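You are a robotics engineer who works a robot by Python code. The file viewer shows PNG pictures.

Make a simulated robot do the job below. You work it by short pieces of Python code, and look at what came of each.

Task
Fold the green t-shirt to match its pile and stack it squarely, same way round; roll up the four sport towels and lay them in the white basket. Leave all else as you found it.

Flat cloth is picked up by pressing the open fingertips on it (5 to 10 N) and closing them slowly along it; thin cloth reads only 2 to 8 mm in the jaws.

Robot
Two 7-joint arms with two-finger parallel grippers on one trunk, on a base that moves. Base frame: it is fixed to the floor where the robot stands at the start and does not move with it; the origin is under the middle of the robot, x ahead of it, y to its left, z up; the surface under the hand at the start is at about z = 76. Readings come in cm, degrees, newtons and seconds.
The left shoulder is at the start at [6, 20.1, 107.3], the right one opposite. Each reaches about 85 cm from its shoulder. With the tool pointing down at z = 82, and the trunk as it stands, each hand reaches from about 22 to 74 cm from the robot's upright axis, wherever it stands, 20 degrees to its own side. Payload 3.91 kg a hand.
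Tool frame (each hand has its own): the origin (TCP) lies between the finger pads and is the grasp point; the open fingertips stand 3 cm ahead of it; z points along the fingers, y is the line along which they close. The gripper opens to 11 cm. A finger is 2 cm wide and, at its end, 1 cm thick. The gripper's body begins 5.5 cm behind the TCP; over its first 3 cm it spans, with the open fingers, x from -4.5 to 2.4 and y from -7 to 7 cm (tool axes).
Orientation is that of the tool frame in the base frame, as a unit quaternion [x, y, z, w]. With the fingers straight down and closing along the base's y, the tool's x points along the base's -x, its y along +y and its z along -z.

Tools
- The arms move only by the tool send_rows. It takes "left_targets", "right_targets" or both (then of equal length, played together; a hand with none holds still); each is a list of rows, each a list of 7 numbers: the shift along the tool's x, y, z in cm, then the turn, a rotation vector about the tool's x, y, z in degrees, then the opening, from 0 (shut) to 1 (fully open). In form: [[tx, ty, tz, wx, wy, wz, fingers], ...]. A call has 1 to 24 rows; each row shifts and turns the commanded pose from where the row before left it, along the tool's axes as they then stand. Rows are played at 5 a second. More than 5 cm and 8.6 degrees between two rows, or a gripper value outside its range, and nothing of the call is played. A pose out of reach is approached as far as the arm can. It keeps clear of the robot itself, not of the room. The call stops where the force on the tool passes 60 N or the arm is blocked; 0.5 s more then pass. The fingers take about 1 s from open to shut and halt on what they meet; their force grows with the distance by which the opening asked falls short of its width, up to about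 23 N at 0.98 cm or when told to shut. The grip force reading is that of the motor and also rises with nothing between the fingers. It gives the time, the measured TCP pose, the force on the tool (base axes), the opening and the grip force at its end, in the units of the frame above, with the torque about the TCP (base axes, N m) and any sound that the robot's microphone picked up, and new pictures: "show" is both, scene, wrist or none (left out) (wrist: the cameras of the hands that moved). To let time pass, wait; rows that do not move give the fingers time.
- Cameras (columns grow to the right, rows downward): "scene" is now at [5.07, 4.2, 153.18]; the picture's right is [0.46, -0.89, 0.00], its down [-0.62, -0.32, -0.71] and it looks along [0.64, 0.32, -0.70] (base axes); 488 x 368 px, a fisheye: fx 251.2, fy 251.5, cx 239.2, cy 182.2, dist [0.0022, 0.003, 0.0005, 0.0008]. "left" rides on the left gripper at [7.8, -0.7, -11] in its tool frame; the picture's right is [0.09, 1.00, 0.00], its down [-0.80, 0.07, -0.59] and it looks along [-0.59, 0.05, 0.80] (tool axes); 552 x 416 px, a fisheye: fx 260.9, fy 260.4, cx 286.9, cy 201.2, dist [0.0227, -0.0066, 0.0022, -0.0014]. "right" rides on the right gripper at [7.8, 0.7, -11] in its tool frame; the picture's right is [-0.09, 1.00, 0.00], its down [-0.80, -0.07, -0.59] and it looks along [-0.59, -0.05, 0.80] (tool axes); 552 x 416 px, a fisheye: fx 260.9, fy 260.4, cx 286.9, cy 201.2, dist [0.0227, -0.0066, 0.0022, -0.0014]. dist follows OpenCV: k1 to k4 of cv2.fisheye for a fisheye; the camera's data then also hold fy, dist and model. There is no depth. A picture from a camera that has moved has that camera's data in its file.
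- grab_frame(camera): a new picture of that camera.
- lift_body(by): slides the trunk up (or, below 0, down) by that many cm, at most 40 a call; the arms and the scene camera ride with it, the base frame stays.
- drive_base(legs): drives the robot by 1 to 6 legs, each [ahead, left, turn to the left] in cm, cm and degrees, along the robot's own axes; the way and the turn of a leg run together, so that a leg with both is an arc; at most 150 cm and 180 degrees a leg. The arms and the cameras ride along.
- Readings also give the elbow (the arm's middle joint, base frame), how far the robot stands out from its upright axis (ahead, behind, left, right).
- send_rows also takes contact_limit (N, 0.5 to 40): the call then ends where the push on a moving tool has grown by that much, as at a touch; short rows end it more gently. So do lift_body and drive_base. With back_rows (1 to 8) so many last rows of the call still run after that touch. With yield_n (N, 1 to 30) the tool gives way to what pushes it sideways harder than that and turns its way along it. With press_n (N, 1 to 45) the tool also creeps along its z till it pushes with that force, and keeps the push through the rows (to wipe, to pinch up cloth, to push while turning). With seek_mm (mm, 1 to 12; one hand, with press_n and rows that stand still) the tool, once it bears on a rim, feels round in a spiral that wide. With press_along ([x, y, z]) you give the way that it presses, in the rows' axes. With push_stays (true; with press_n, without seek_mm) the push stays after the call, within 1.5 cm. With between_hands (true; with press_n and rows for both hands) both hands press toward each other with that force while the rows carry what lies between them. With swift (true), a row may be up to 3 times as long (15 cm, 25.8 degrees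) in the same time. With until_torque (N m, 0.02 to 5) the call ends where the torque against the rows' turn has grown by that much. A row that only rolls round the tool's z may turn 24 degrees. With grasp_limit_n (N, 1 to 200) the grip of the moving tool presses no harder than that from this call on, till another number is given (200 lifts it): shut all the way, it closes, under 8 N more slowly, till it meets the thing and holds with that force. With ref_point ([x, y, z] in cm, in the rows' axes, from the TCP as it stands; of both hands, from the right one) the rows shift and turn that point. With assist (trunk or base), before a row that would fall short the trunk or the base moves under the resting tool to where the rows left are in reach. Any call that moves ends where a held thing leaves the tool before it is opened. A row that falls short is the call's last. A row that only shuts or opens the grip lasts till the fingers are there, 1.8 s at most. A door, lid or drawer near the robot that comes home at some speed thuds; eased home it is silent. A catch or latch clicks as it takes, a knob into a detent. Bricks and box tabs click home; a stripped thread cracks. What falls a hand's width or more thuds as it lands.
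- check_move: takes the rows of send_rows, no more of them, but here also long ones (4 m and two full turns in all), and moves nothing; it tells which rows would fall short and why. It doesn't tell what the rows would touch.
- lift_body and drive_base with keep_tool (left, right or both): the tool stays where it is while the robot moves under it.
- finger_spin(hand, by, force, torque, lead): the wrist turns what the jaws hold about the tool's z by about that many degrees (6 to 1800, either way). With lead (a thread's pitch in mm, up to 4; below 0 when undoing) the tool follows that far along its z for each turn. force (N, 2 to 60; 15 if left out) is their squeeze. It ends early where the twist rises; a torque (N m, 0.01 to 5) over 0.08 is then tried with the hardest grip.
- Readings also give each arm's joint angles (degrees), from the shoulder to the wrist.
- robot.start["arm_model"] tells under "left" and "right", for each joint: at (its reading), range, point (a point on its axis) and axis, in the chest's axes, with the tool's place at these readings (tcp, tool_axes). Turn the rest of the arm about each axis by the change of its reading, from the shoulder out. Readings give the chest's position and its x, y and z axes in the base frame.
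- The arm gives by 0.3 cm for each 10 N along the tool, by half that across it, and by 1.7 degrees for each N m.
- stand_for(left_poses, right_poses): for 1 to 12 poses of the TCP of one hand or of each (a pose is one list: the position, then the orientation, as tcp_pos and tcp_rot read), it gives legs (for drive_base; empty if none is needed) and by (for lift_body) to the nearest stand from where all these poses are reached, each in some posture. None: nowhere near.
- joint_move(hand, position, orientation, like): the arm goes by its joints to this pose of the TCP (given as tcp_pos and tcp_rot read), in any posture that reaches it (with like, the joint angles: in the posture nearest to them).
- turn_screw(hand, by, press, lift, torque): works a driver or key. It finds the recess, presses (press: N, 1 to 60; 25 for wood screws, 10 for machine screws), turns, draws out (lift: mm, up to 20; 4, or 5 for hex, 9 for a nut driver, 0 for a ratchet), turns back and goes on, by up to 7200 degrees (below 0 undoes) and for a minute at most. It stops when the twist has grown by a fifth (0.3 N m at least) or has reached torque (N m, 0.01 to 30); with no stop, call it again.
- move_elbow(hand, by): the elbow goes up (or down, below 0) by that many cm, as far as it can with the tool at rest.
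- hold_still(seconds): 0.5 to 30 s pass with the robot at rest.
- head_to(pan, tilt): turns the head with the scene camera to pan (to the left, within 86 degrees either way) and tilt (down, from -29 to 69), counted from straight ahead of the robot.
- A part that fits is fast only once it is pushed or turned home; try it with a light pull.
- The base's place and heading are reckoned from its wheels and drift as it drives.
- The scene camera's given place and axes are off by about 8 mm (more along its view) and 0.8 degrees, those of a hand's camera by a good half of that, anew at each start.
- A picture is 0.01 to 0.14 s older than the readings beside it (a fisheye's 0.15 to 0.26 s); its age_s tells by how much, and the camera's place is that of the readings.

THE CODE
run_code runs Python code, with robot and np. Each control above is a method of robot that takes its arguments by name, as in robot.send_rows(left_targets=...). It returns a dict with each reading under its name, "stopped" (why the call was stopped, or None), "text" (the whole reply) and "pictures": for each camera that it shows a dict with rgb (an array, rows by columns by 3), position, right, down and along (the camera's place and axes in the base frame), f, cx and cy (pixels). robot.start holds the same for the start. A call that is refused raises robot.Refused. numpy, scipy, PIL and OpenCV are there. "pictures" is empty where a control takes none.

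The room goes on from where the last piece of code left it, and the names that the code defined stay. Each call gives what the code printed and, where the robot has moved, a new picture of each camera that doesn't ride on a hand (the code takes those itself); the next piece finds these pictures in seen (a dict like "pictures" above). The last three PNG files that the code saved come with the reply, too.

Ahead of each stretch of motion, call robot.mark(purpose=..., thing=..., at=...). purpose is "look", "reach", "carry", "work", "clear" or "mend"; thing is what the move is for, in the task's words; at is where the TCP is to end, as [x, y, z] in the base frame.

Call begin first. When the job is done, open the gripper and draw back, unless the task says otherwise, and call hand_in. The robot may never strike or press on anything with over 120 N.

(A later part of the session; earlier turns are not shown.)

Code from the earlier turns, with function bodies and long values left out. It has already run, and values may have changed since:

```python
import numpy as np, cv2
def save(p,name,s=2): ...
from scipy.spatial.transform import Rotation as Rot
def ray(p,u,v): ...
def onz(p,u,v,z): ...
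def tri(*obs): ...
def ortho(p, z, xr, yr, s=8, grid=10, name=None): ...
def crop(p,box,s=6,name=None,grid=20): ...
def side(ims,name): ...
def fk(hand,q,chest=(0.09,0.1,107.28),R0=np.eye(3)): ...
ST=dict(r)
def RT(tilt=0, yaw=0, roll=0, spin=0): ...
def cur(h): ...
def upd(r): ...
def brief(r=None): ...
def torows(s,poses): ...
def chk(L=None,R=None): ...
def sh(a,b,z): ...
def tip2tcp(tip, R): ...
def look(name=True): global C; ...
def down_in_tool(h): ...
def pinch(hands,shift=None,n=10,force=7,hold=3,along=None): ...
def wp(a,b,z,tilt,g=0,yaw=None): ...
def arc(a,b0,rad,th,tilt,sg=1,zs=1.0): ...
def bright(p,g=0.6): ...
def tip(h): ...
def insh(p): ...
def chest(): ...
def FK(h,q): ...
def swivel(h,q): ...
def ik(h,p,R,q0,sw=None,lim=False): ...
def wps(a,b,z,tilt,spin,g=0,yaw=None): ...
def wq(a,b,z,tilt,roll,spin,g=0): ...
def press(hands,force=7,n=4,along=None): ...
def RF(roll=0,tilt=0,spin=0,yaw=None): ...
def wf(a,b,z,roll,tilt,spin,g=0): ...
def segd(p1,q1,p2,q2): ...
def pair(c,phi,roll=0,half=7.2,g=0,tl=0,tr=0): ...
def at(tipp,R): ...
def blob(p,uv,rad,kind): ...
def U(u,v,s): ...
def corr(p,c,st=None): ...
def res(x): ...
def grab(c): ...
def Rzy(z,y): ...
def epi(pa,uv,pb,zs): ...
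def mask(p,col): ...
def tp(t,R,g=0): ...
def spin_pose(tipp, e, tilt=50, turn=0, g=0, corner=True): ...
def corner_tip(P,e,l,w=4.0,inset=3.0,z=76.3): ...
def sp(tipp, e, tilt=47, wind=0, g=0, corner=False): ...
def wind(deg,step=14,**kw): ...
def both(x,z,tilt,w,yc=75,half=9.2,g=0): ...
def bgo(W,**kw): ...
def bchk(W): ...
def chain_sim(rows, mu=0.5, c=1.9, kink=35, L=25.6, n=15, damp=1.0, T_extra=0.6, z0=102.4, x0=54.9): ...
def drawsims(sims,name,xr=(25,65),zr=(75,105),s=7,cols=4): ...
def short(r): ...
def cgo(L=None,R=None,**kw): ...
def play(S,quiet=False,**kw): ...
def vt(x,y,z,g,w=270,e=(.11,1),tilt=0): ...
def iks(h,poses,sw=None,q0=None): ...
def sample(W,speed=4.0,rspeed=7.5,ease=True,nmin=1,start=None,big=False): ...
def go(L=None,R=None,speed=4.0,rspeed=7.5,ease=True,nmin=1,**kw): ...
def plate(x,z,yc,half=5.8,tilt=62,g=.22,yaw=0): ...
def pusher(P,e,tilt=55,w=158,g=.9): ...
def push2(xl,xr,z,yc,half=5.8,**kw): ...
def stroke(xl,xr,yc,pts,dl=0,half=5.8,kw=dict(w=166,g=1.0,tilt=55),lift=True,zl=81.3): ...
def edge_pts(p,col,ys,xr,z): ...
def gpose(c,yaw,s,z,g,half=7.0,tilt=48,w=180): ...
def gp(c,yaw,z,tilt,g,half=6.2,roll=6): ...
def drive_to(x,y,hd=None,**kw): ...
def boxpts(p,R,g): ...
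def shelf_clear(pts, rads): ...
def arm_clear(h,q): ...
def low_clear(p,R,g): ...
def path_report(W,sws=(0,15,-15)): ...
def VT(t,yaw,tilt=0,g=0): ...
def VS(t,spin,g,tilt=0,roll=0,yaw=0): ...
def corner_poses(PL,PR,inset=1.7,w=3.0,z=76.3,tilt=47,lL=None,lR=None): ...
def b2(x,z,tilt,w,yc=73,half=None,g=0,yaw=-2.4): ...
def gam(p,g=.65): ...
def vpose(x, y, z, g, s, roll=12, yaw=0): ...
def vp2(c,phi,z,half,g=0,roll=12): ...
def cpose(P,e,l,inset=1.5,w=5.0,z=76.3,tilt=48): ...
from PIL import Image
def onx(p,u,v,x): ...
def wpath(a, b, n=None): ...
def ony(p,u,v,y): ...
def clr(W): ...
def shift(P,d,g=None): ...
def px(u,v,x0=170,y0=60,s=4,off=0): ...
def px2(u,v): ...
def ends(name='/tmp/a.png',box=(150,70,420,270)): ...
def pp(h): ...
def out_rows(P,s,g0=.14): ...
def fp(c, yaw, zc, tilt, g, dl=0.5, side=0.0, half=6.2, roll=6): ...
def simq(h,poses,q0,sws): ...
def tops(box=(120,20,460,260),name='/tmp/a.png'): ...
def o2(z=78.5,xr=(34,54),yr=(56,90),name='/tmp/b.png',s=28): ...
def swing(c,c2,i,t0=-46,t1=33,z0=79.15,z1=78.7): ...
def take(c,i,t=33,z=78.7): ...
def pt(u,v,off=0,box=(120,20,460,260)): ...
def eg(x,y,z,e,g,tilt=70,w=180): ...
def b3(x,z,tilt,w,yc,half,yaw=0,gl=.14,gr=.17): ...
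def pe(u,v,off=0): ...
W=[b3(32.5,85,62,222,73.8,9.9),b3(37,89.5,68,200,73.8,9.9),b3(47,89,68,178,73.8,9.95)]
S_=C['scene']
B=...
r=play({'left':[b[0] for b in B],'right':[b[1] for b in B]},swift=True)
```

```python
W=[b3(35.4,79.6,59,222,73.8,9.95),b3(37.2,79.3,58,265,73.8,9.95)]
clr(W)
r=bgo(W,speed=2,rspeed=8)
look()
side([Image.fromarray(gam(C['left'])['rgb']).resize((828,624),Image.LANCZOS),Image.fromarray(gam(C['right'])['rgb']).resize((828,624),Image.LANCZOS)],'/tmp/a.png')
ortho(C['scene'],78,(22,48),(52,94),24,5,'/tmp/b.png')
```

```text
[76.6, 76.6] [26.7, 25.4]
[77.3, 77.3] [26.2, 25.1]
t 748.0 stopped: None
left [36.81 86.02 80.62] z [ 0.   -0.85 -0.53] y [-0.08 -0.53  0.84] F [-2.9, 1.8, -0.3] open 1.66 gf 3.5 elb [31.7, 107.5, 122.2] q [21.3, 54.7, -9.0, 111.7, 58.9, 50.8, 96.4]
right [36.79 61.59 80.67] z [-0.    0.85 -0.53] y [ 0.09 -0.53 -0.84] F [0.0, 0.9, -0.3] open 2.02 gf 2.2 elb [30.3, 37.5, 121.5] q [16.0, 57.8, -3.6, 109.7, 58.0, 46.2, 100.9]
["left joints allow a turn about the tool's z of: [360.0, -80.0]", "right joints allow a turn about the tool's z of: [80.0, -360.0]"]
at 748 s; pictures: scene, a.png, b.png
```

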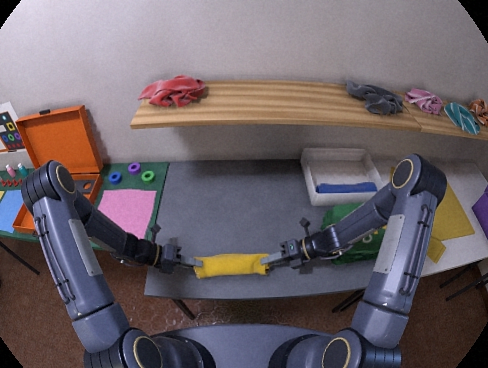

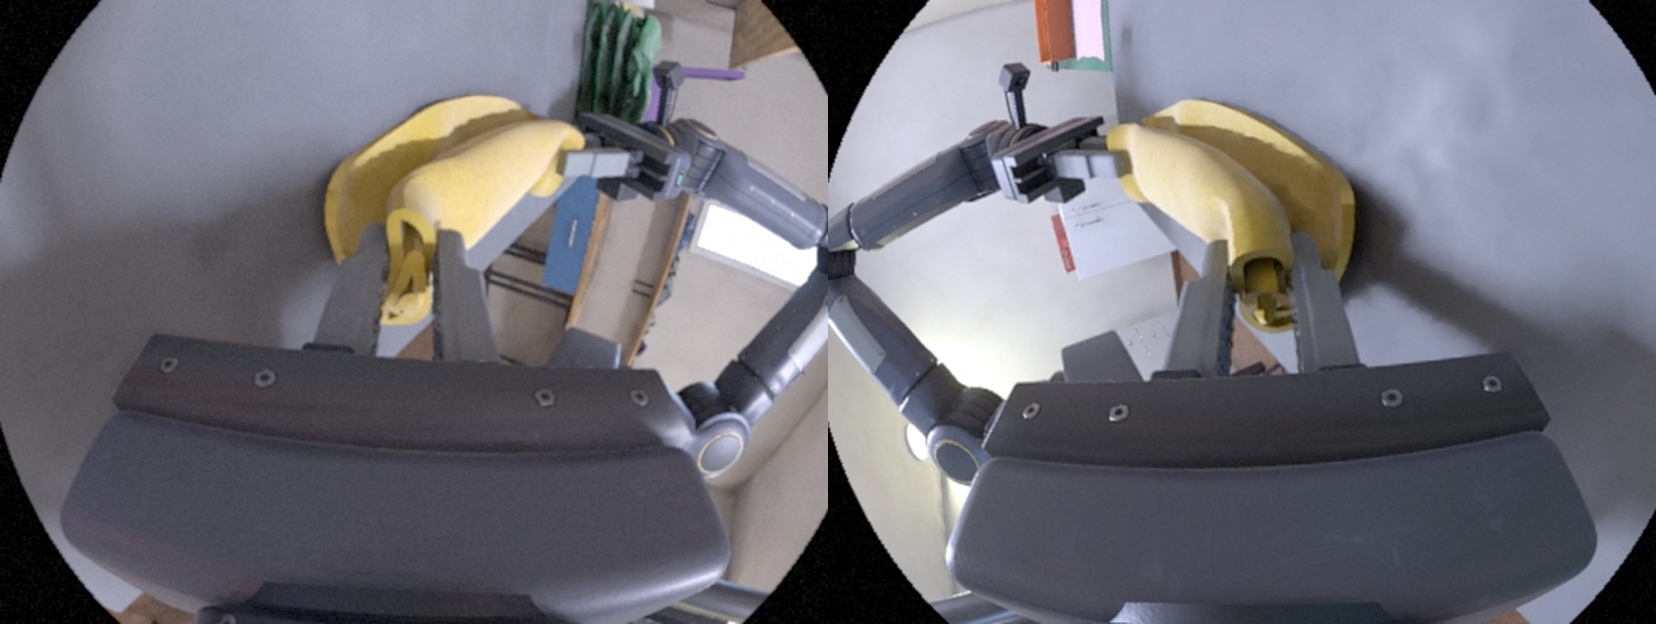

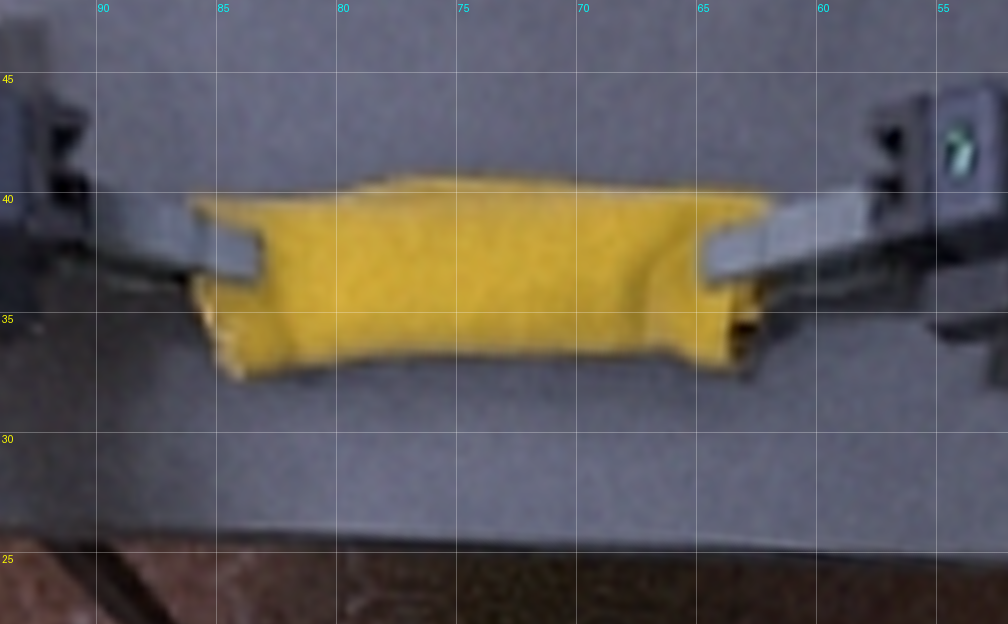

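```python
W=[b3(38.4,79.3,56,292,73.8,9.95),b3(39.6,79.4,54,318,73.8,9.95)]
clr(W)
r=bgo(W,speed=2,rspeed=8)
look()
ends()
ortho(C['scene'],78,(26,50),(52,94),24,5,'/tmp/b.png')
```

```text
[77.8, 77.8] [28.3, 27.3]
[78.8, 78.8] [28.0, 27.1]
t 750.1 stopped: None
left [39.26 85.67 81.24] z [ 0.   -0.81 -0.58] y [ 0.74 -0.39  0.54] F [-2.6, 1.5, -0.1] open 1.66 gf 2.8 elb [33.0, 102.6, 123.9] q [10.2, 54.7, -18.3, 109.1, 63.9, 54.5, 151.6]
right [39.29 61.92 81.17] z [-0.    0.81 -0.59] y [-0.74 -0.4  -0.54] F [-0.2, 0.4, 0.0] open 2.02 gf 2.7 elb [31.5, 42.8, 123.5] q [4.3, 57.6, -13.7, 106.7, 63.7, 50.5, 156.0]
["left joints allow a turn about the tool's z of: [360.0, -20.0]", "right joints allow a turn about the tool's z of: [20.0, -360.0]"]
at 750 s; pictures: scene, a.png, b.png
```

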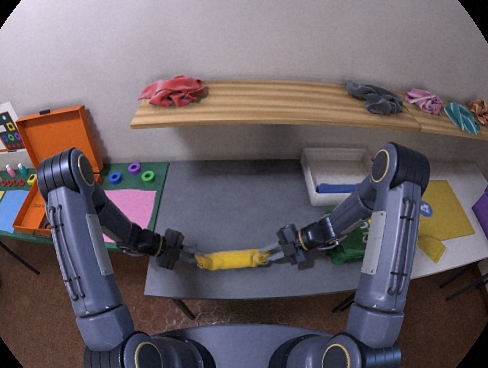

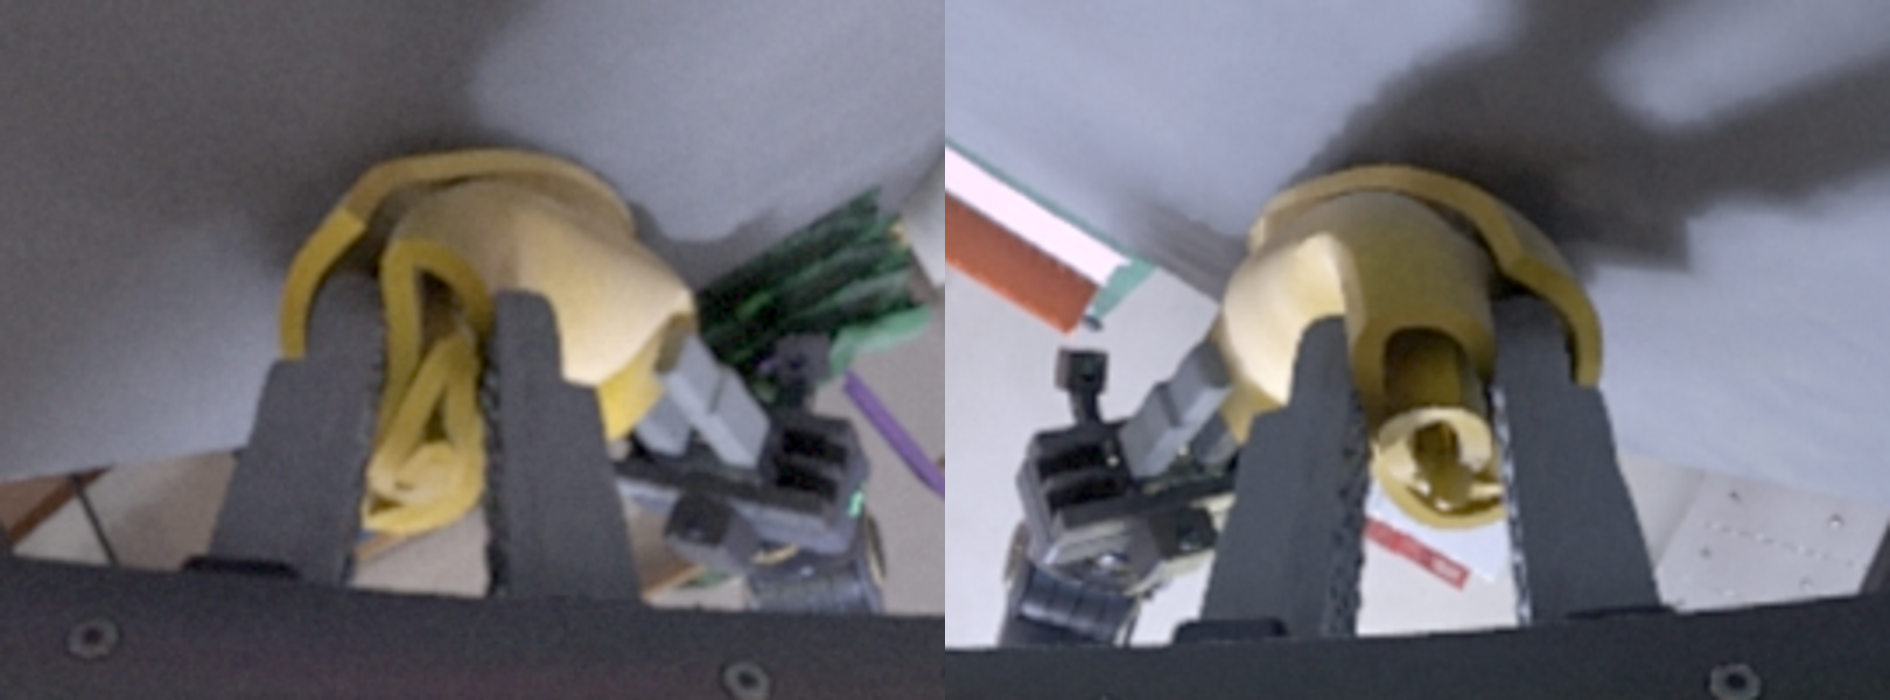

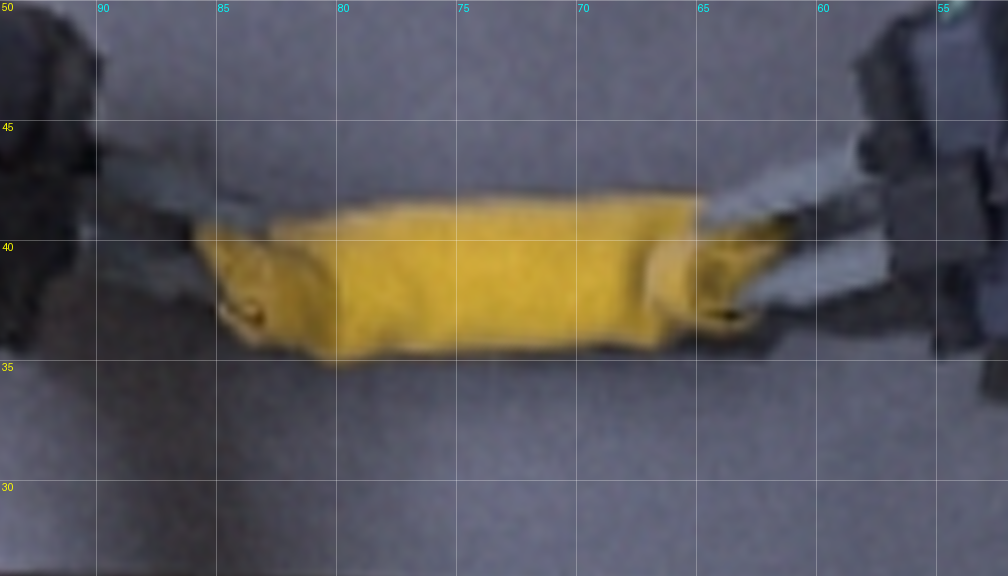

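```python
Lp,Rp=W[-1]
robot.mark(purpose='reach',thing='yellow sport towel roll: carrying grip',at=[39,67.3,80])
rows=[shift(Rp,(0,0,0),.3),shift(Rp,(0,0,0),.33),shift(Rp,(0,-.8,.1),.33),shift(Rp,(0,-2,.4),.33),shift(Rp,(0,-3.4,.9),.33),shift(Rp,(0,-4.8,1.7),.36),shift(Rp,(0,-5.6,2.6),.4)]
r=play({'right':rows})
look(); ends()
ortho(C['scene'],78,(26,50),(52,94),24,5,'/tmp/b.png')
```

```text
t 752.5 stopped: None
left [39.25 85.69 81.23] z [ 0.   -0.81 -0.58] y [ 0.74 -0.39  0.55] F [-2.8, 1.7, -0.1] open 1.66 gf 3.6 elb [33.0, 102.6, 123.9] q [10.3, 54.7, -18.3, 109.1, 63.9, 54.5, 151.5]
right [39.2  56.34 83.83] z [ 0.    0.81 -0.59] y [-0.74 -0.39 -0.54] F [0.2, 0.0, -0.2] open 4.42 gf 0.0 elb [29.4, 40.9, 125.7] q [7.0, 51.9, -18.6, 105.9, 56.8, 57.7, 159.0]
["right joints allow a turn about the tool's z of: [20.0, -360.0]"]
at 753 s; pictures: scene, a.png, b.png
```

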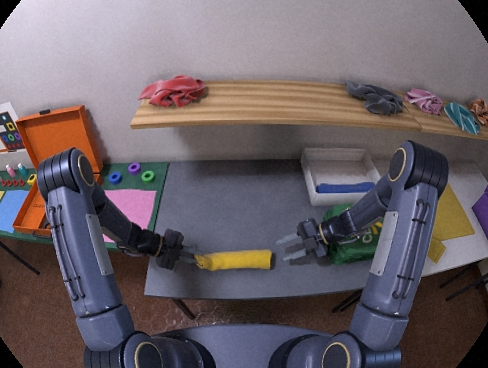

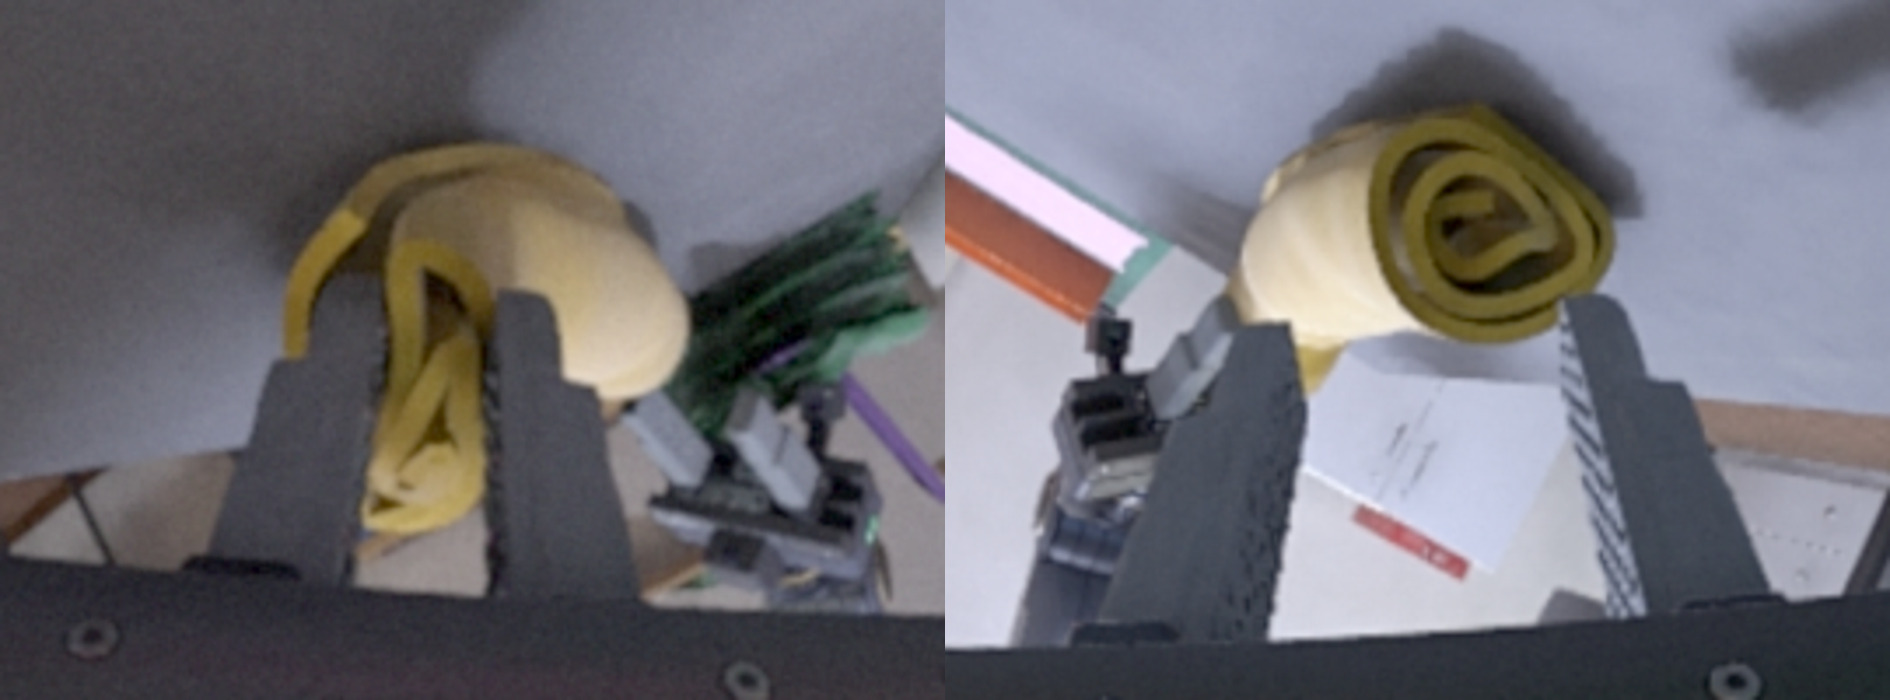

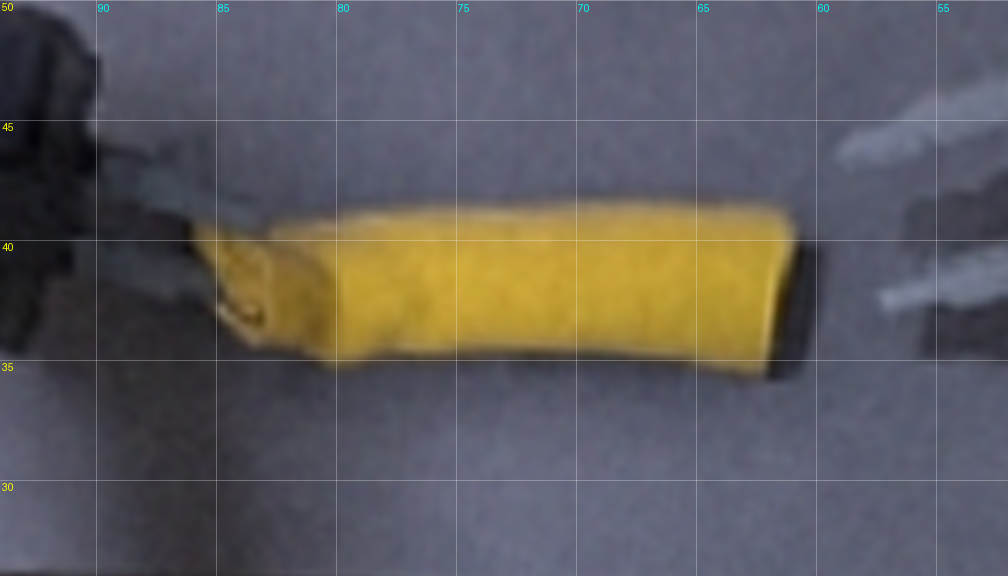

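```python
c=(39.0,73.6); YW=0
def upright_from_end(c,i,x0,w0,tilt=4,g=.7,half=6.2,yaw=0):
    s=1 if i==0 else -1; e=(0,-s); yc=c[1]
    ws=[w for w in (w0-80,w0-160,w0-240) if w>60]
    pre=[sp((x0+.4,yc+s*yy,z),e,t,w,gg) for w,(yy,z,t,gg) in zip(ws,((15.7,82.6,50,.45),(15.2,83.6,48,.55),(13.7,84.6,42,.62)))]
    pre+=[sp((x0+.4,yc+s*9.7,85.2),e,24,15,g),fp(c,yaw,78.7,tilt,g,dl=-5.2,half=half)[i]]
    return pre
r=cgo(None,upright_from_end(c,1,39,318),rspeed=20,speed=4)
look(); tops(); o2(78.5,(30,50),(56,90))
```

```text
t 756.6 stopped: None
left [39.25 85.72 81.22] z [ 0.   -0.81 -0.58] y [ 0.74 -0.39  0.55] F [-2.7, 1.8, -0.3] open 1.66 gf 3.5 elb [33.0, 102.6, 123.9] q [10.2, 54.7, -18.3, 109.1, 63.9, 54.5, 151.5]
right [38.47 67.07 86.89] z [ 0.06  0.11 -0.99] y [-1.   -0.   -0.06] F [0.2, 0.5, 0.9] open 7.71 gf 0.0 elb [26.9, 47.1, 131.0] q [-10.2, 45.4, 14.4, 113.5, -48.2, 33.3, -29.6]
["right joints allow a turn about the tool's z of: [300.0, -160.0]"]
at 757 s; pictures: scene, a.png, b.png
```

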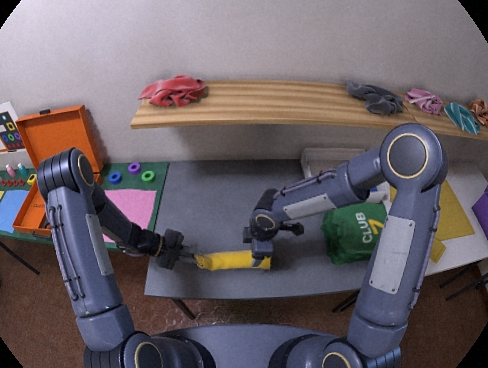

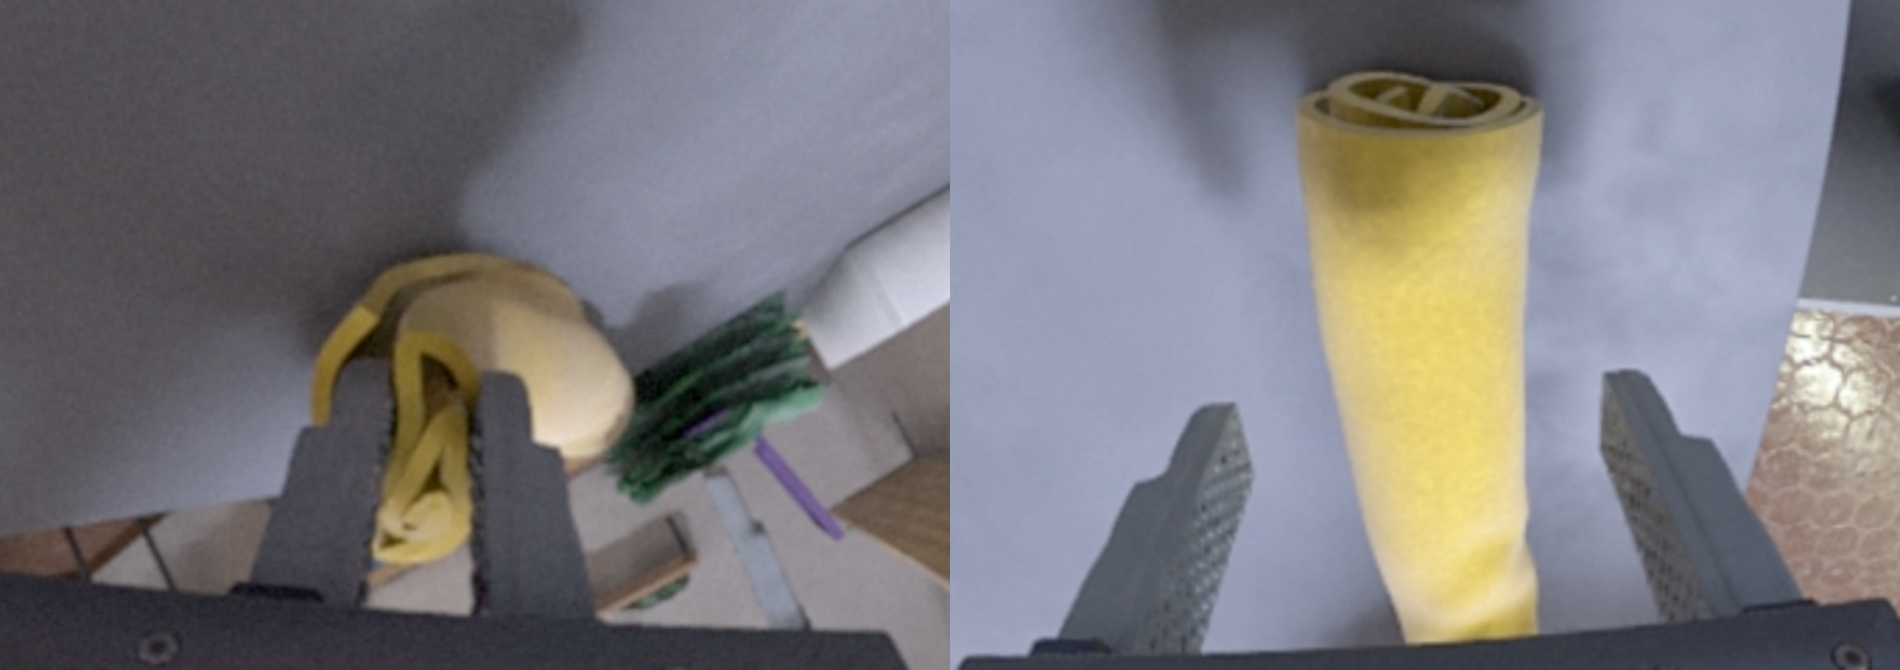

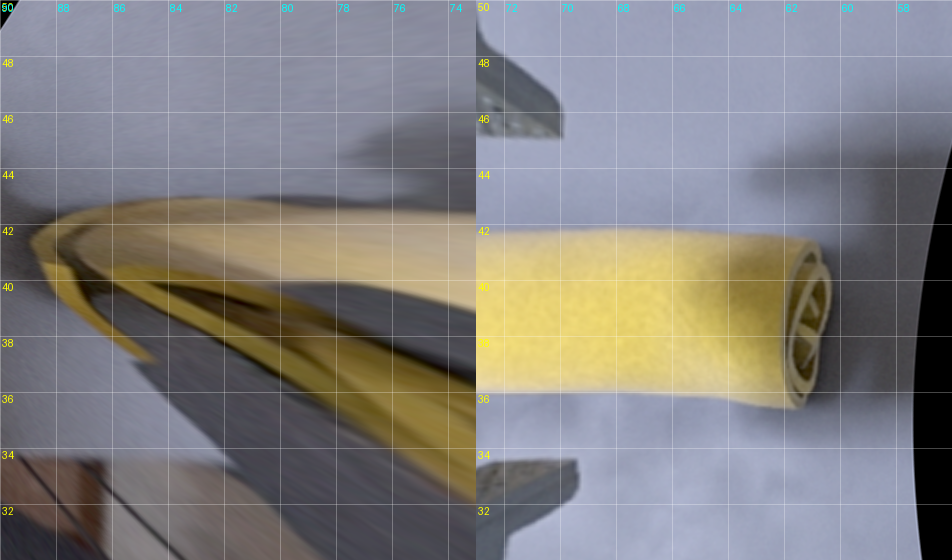

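```python
c=(38.9,73.6)
dn=fp(c,YW,78.7,4,.7,dl=1.6)[1]
S=sample({'right':[dn]},speed=2.5); S['right']+= [shift(dn,(0,0,0),g) for g in (.55,.42,.31,.31)]
r=play(S,quiet=True); print(ST['right_opening'],ST['right_grasp_force'],ST['right_wrist_force'])
rows=[shift(Lp,(0,0,0),.28),shift(Lp,(0,0,0),.32),shift(Lp,(0,.8,.1),.32),shift(Lp,(0,2,.4),.32),shift(Lp,(0,3.4,.9),.32),shift(Lp,(0,4.8,1.7),.36),shift(Lp,(0,5.6,2.6),.4)]
r=play({'left':rows},quiet=True)
look(); L1=C['left']
r=cgo(upright_from_end(c,0,39,318),None,rspeed=20,speed=4)
look()
side([crop(gam(L1),(150,70,420,270),3,grid=0),crop(gam(C['left']),(120,20,460,260),3,grid=0)],'/tmp/a.png'); o2(78.5,(30,50),(56,90))
```

```text
3.46 2.2 [0.4, 0.7, 1.3]
t 766.4 stopped: None
left [38.37 80.16 86.88] z [ 0.07 -0.1  -0.99] y [ 1.   -0.    0.07] F [0.0, 0.6, -0.3] open 7.65 gf 0.0 elb [27.5, 99.0, 132.0] q [-3.9, 40.3, 13.1, 119.1, -51.2, 30.6, -27.9]
right [38.73 67.13 80.12] z [ 0.07  0.11 -0.99] y [-1.   -0.   -0.07] F [0.3, 0.0, 1.7] open 3.46 gf 2.4 elb [30.4, 50.79, 127.6] q [-13.9, 55.4, 5.4, 111.9, -56.3, 22.6, -22.6]
["left joints allow a turn about the tool's z of: [160.0, -300.0]"]
at 766 s; pictures: scene, a.png, b.png
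```

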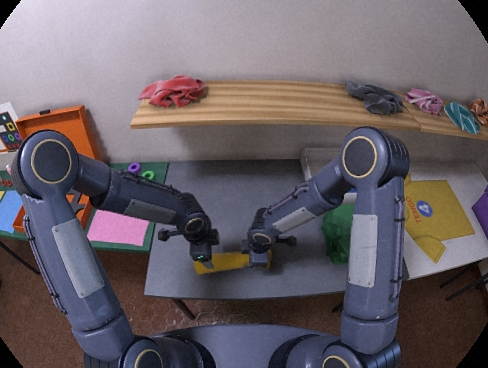

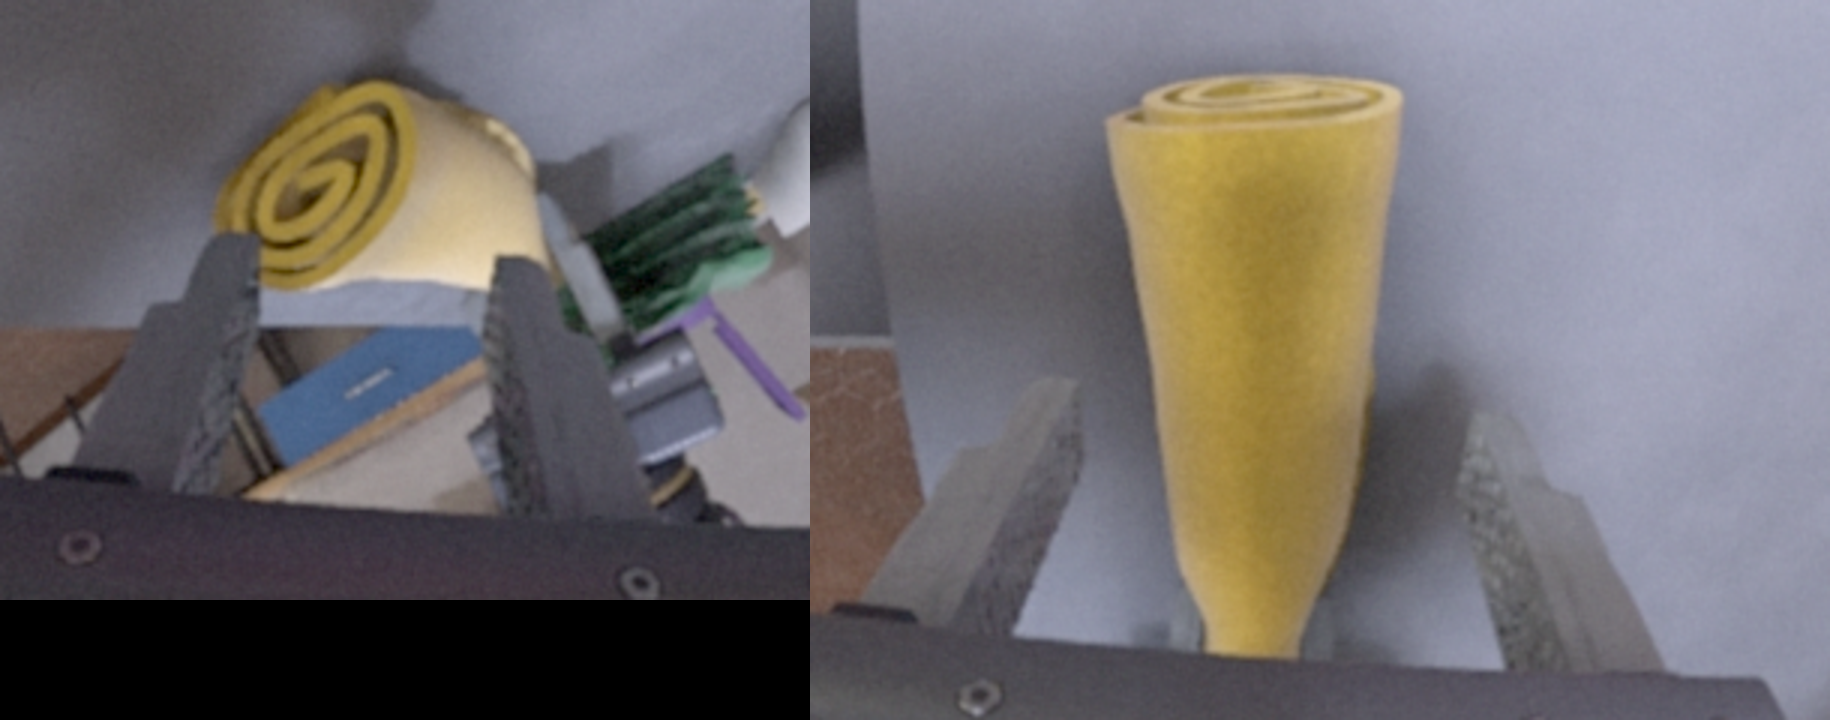

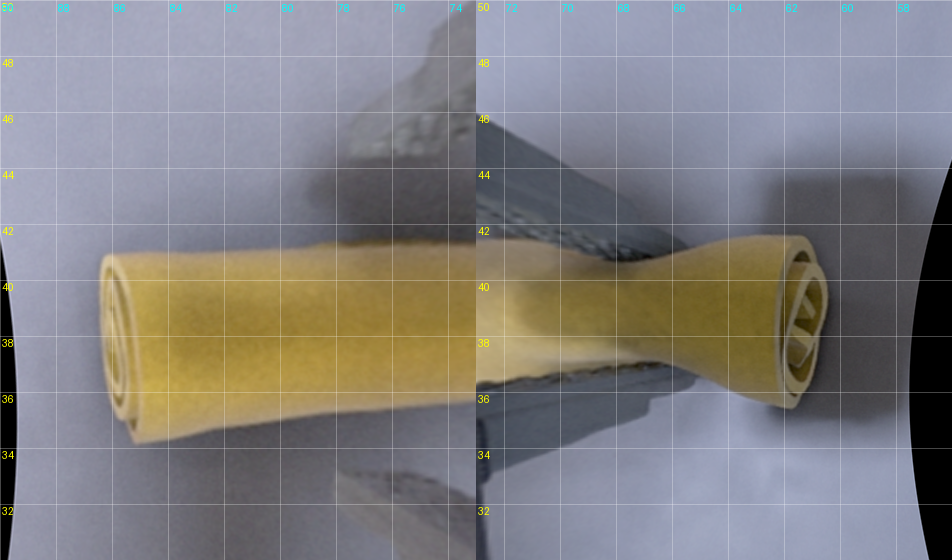

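```python
dnL=fp((38.3,73.6),YW,78.7,4,.7,dl=1.6)[0]
S=sample({'left':[dnL]},speed=2.5); S['left']+= [shift(dnL,(0,0,0),g) for g in (.55,.42,.31,.31)]
r=play(S,quiet=True); print(ST['left_opening'],ST['left_grasp_force'])
import contextlib
@contextlib.contextmanager
def sim_base(bx,by,hd,z):
    keep={k:ST[k] for k in ('chest position','chest axes')}
    a=np.radians(hd); ST['chest position']=[bx+.1,by,z]; ST['chest axes']=[[np.cos(a),np.sin(a),0],[-np.sin(a),np.cos(a),0],[0,0,1]]
    try: yield
    finally: ST.update(keep)
def reach_report(W,sws=(0,25,50)):
    for i,h in enumerate(('left','right')):
        out=[]
        for sw in sws:
            q=np.array([0,80,10,50,-20,50,-60.]); cs=[]; er=0; q4=[]
            for w in W:
                q,e=ik(h,w[i][0],w[i][1],q,sw); cs.append(arm_clear(h,q)); er=max(er,e); q4.append(q[3])
            out.append((sw,round(min(cs),1),round(er,1),round(min(q4))))
        print('  ',h,out)
Wb=[gp((60,26.8),-1.8,90.5,26,.3),gp((68,26.8),-1.8,89,26,.3),gp((74.5,26.8),-1.8,84.5,24,.3),gp((74,26.8),-1.8,80.5,17,.3),gp((71.8,26.8),-1.8,77.6,10,.3)]
for b in [(3,39,-8,107),(3,39,-8,97),(4,39,-8,97),(4,39,-8,90),(4,39,0,97)]:
    print(b)
    with sim_base(*b): reach_report(Wb)
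print([low_clear(*w[0]) for w in Wb])
```

```text
3.49 2.7
(3, 39, -8, 107)
   left [(0, np.float64(-2.4), np.float64(0.0), 41), (25, np.float64(-2.4), np.float64(0.0), 41), (50, np.float64(-1.8), np.float64(0.0), 41)]
   right [(0, np.float64(-2.2), np.float64(0.0), 37), (25, np.float64(-2.0), np.float64(0.0), 37), (50, np.float64(-2.0), np.float64(0.0), 37)]
(3, 39, -8, 97)
   left [(0, np.float64(-1.8), np.float64(0.0), 42), (25, np.float64(-1.8), np.float64(0.0), 42), (50, np.float64(-1.8), np.float64(0.0), 42)]
   right [(0, np.float64(-2.0), np.float64(0.0), 38), (25, np.float64(-2.0), np.float64(0.0), 38), (50, np.float64(-2.0), np.float64(0.0), 38)]
(4, 39, -8, 97)
   left [(0, np.float64(-1.8), np.float64(0.0), 46), (25, np.float64(-1.8), np.float64(0.0), 46), (50, np.float64(-1.8), np.float64(0.0), 46)]
   right [(0, np.float64(-2.0), np.float64(0.0), 43), (25, np.float64(-2.0), np.float64(0.0), 43), (50, np.float64(-2.0), np.float64(0.0), 43)]
(4, 39, -8, 90)
   left [(0, np.float64(-1.8), np.float64(0.0), 42), (25, np.float64(-1.8), np.float64(0.0), 42), (50, np.float64(-1.8), np.float64(0.0), 42)]
   right [(0, np.float64(-2.0), np.float64(0.0), 39), (25, np.float64(-2.0), np.float64(0.0), 39), (50, np.float64(-2.0), np.float64(0.0), 39)]
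(4, 39, 0, 97)
   left [(0, np.float64(-1.8), np.float64(0.0), 31), (25, np.float64(-1.8), np.float64(0.0), 31), (50, np.float64(-1.8), np.float64(0.0), 31)]
   right [(0, np.float64(-2.0), np.float64(0.0), 55), (25, np.float64(-2.0), np.float64(0.0), 55), (50, np.float64(-2.0), np.float64(0.0), 55)]
[(np.float64(9.5), np.float64(15.6), np.float64(63.0)), (99, np.float64(9.7), np.float64(71.0)), (99, 99, np.float64(77.9)), (99, 99, np.float64(78.6)), (99, 99, np.float64(77.6))]
at 770 s; pictures: scene
```

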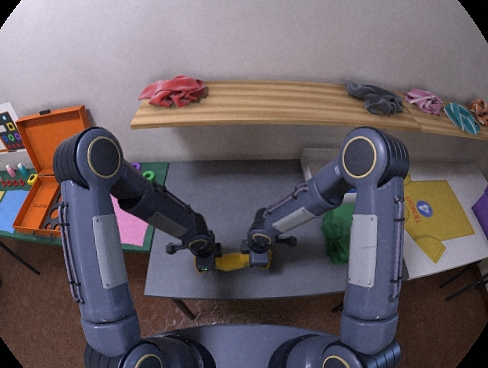

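```python
def dense(P,n=3):
    P=np.array(P,float); return [a+(b-a)*k/n for a,b in zip(P[:-1],P[1:]) for k in range(n)]+[P[-1]]
def bk(P,yc=26.8,yaw=-1.8,g=.31): return [gp((x,yc),yaw,z,t,g) for x,z,t in P]
PB=[(55,90.5,34),(65,88.3,41),(72.5,85.8,37),(75,81.8,25),(74.2,79.3,16),(71.8,77.5,9)]
for b in [(3,39,-8,107),(3,39,-8,97),(2,39,-8,97),(3,39,-6,92)]:
    print(b)
    with sim_base(*b): reach_report(bk(dense(PB)))
print([tuple(map(float,low_clear(*w[0]))) for w in bk(PB)])
```

```text
(3, 39, -8, 107)
   left [(0, np.float64(-0.6), np.float64(0.0), 39), (25, np.float64(-0.5), np.float64(0.0), 39), (50, np.float64(0.3), np.float64(0.0), 39)]
   right [(0, np.float64(-0.2), np.float64(0.0), 35), (25, np.float64(0.1), np.float64(0.0), 35), (50, np.float64(1.1), np.float64(0.0), 35)]
(3, 39, -8, 97)
   left [(0, np.float64(1.1), np.float64(0.0), 40), (25, np.float64(1.2), np.float64(0.0), 40), (50, np.float64(1.9), np.float64(0.0), 40)]
   right [(0, np.float64(1.4), np.float64(0.0), 36), (25, np.float64(1.6), np.float64(0.0), 36), (50, np.float64(2.4), np.float64(0.0), 36)]
(2, 39, -8, 97)
   left [(0, np.float64(1.4), np.float64(0.0), 35), (25, np.float64(1.4), np.float64(0.0), 35), (50, np.float64(2.1), np.float64(0.0), 35)]
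   right [(0, np.float64(1.6), np.float64(0.0), 30), (25, np.float64(1.8), np.float64(0.0), 30), (50, np.float64(2.5), np.float64(0.0), 30)]
(3, 39, -6, 92)
   left [(0, np.float64(2.1), np.float64(0.0), 33), (25, np.float64(2.1), np.float64(0.0), 33), (50, np.float64(2.7), np.float64(0.0), 33)]
   right [(0, np.float64(2.0), np.float64(0.0), 37), (25, np.float64(2.2), np.float64(0.0), 37), (50, np.float64(2.8), np.float64(0.0), 37)]
[(8.1, 99.0, 56.5), (5.1, 10.2, 65.2), (99.0, 7.5, 73.5), (99.0, 99.0, 78.2), (99.0, 99.0, 79.0), (99.0, 99.0, 77.7)]
at 770 s; pictures: none, as the robot has not moved
```

```python
look(); S_=C['scene']
for z in (86,90,94): print(z,[onz(S_,u,v,z).round(1).tolist() for u,v in [(245,325),(180,328),(310,328)]])
save(gam(C['left']),'/tmp/a.png',2)
save(gam(L1),'/tmp/b.png',2)
```

```text
86 [[15.9, 71.0, 86.0], [15.2, 87.5, 86.0], [13.3, 54.5, 86.0]]
90 [[15.2, 71.1, 90.0], [14.6, 86.6, 90.0], [12.8, 55.6, 90.0]]
94 [[14.6, 71.2, 94.0], [14.0, 85.7, 94.0], [12.3, 56.7, 94.0]]
at 770 s; pictures: a.png, b.png
```

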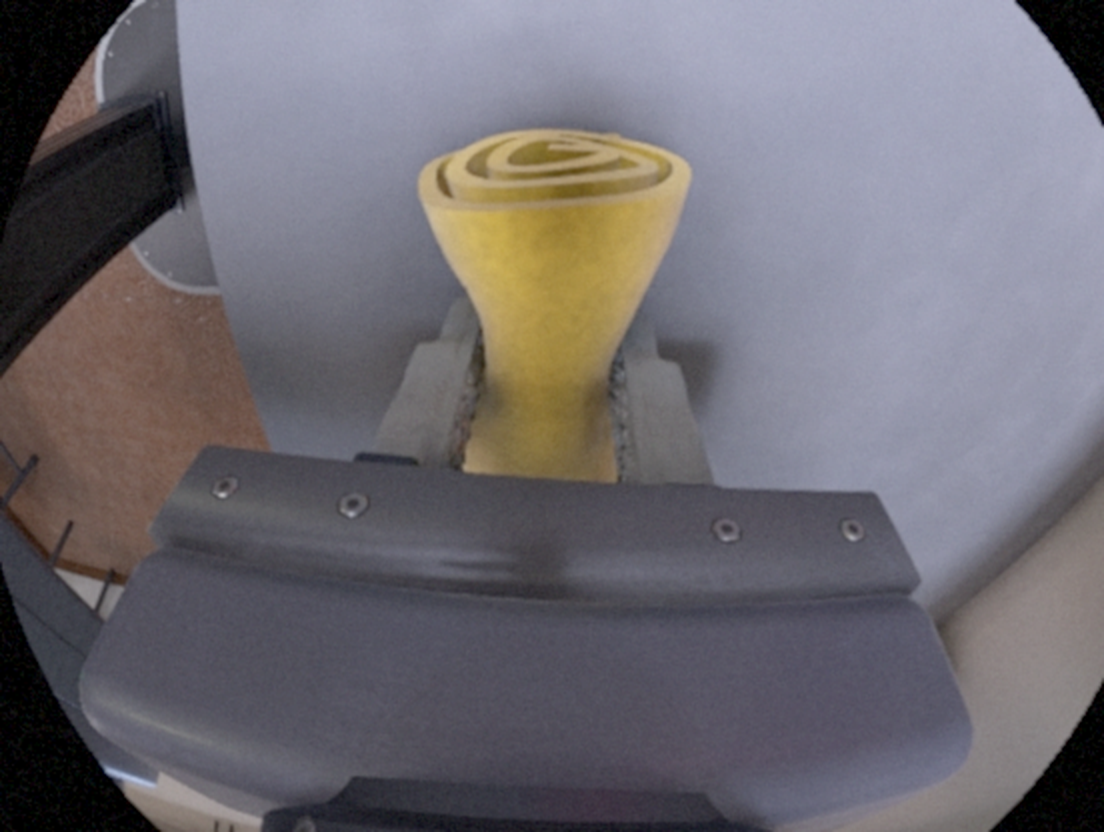

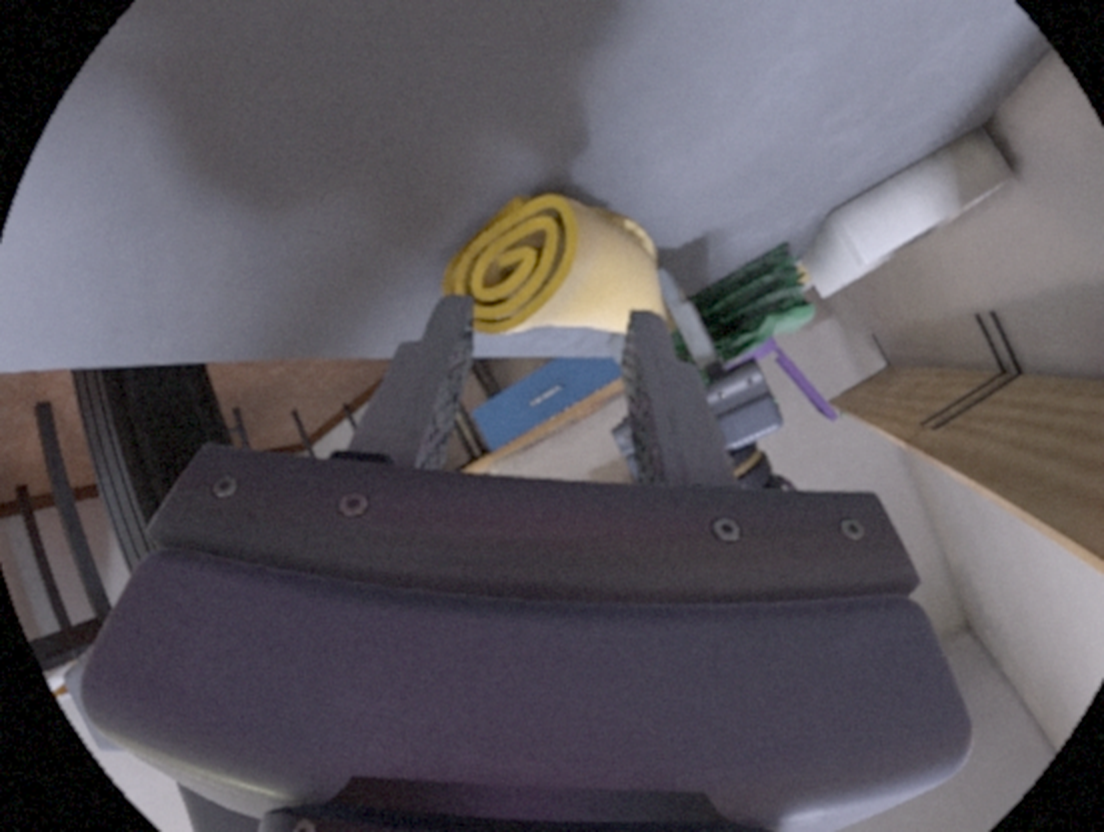

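```python
def to_now(W,bx,by,hd,dz=0):
    # poses given for a future stand, expressed for the present stand
    x0,y0,h0=ST['robot x, y, heading']; Rz=Rot.from_euler('z',h0-hd,degrees=True)
    return [tuple((Rz.apply(p-np.array([bx,by,0]))+np.array([x0,y0,-dz]),Rz*R,g) for p,R,g in w) for w in W]
robot.mark(purpose='carry',thing='yellow towel roll to the white basket',at=[71.5,33.3,80.5])
Wc=[fp((39.5,73.6),0,86,6,.31,dl=1.6)]+to_now(bk([(53,92,30)]),3,41,-8,-12)
r=bgo(Wc,speed=3.5,rspeed=7)
look(); tops()
```

```text
t 772.8 stopped: None
left [ 47.82  69.85 106.47] z [ 0.5  -0.07 -0.86] y [0.87 0.06 0.5 ] F [0.5, 1.2, -0.4] open 3.46 gf 1.4 elb [21.4, 94.9, 136.9] q [-24.4, 31.2, 16.3, 99.5, -56.2, 49.0, -15.2]
right [ 48.56  56.98 106.52] z [ 0.49  0.13 -0.86] y [-0.87 -0.05 -0.5 ] F [0.6, 1.0, 1.0] open 3.42 gf 1.2 elb [13.6, 40.5, 137.3] q [2.0, 18.4, 20.4, 106.6, -40.0, 36.4, -58.1]
["left joints allow a turn about the tool's z of: [160.0, -280.0]", "right joints allow a turn about the tool's z of: [310.0, -130.0]"]
at 773 s; pictures: scene, a.png
```

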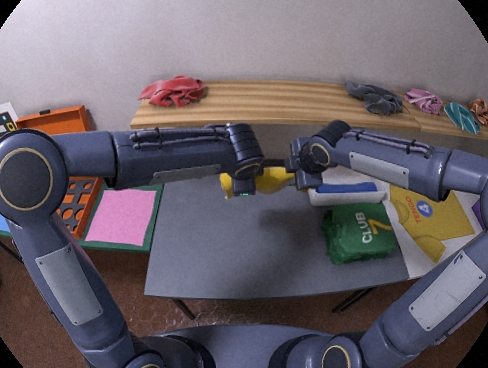

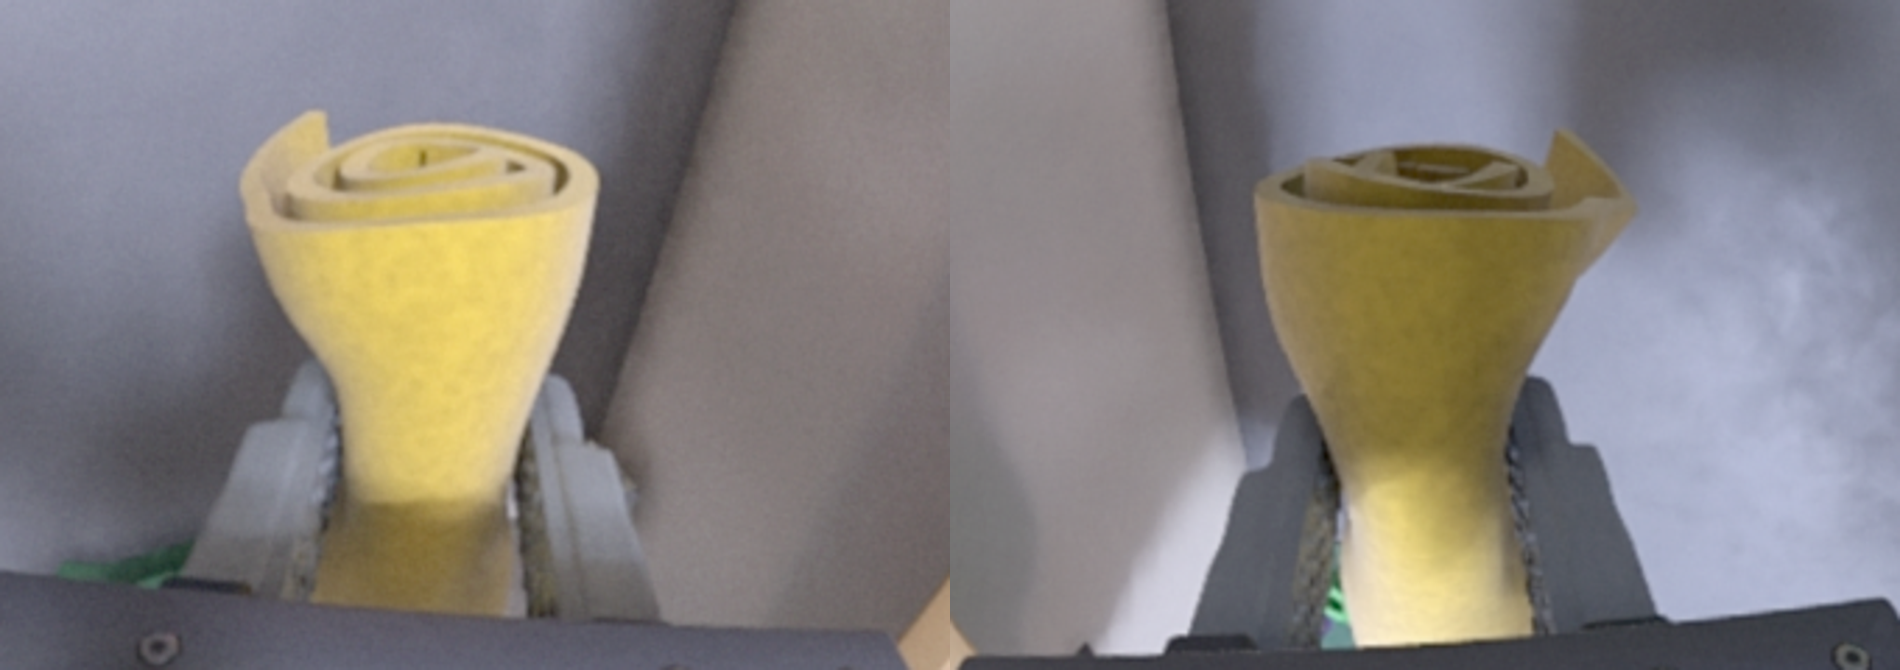

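```python
r=drive_to(3,41,-8)
r=upd(robot.lift_body(by=-12)); brief(r); print(r['chest position'])
look()
side([Image.fromarray(gam(C['left'])['rgb']).resize((828,624),Image.LANCZOS),Image.fromarray(gam(C['right'])['rgb']).resize((828,624),Image.LANCZOS)],'/tmp/a.png')
save(C['scene'],'/tmp/b.png')
print(tip('left'),tip('right'))
```

```text
base [1.47, 40.57, -7.5] None 775.2
t 777.8 stopped: None
left [50.24 33.17 94.51] z [ 0.49 -0.11 -0.86] y [ 0.87 -0.02  0.5 ] F [1.1, 1.3, -0.3] open 3.46 gf 1.2 elb [26.1, 60.5, 124.9] q [-24.4, 31.3, 16.3, 99.5, -56.2, 49.0, -15.1]
right [49.86 20.34 94.57] z [ 0.5   0.09 -0.86] y [-0.87  0.02 -0.5 ] F [0.4, 0.9, 0.6] open 3.42 gf 0.7 elb [13.6, 6.9, 125.3] q [2.2, 18.4, 20.8, 106.7, -40.3, 36.4, -57.8]
[1.44, 40.27, 95.3]
[51.74 33.15 91.89] [51.35 20.29 91.95]
at 778 s; pictures: scene, a.png, b.png
```

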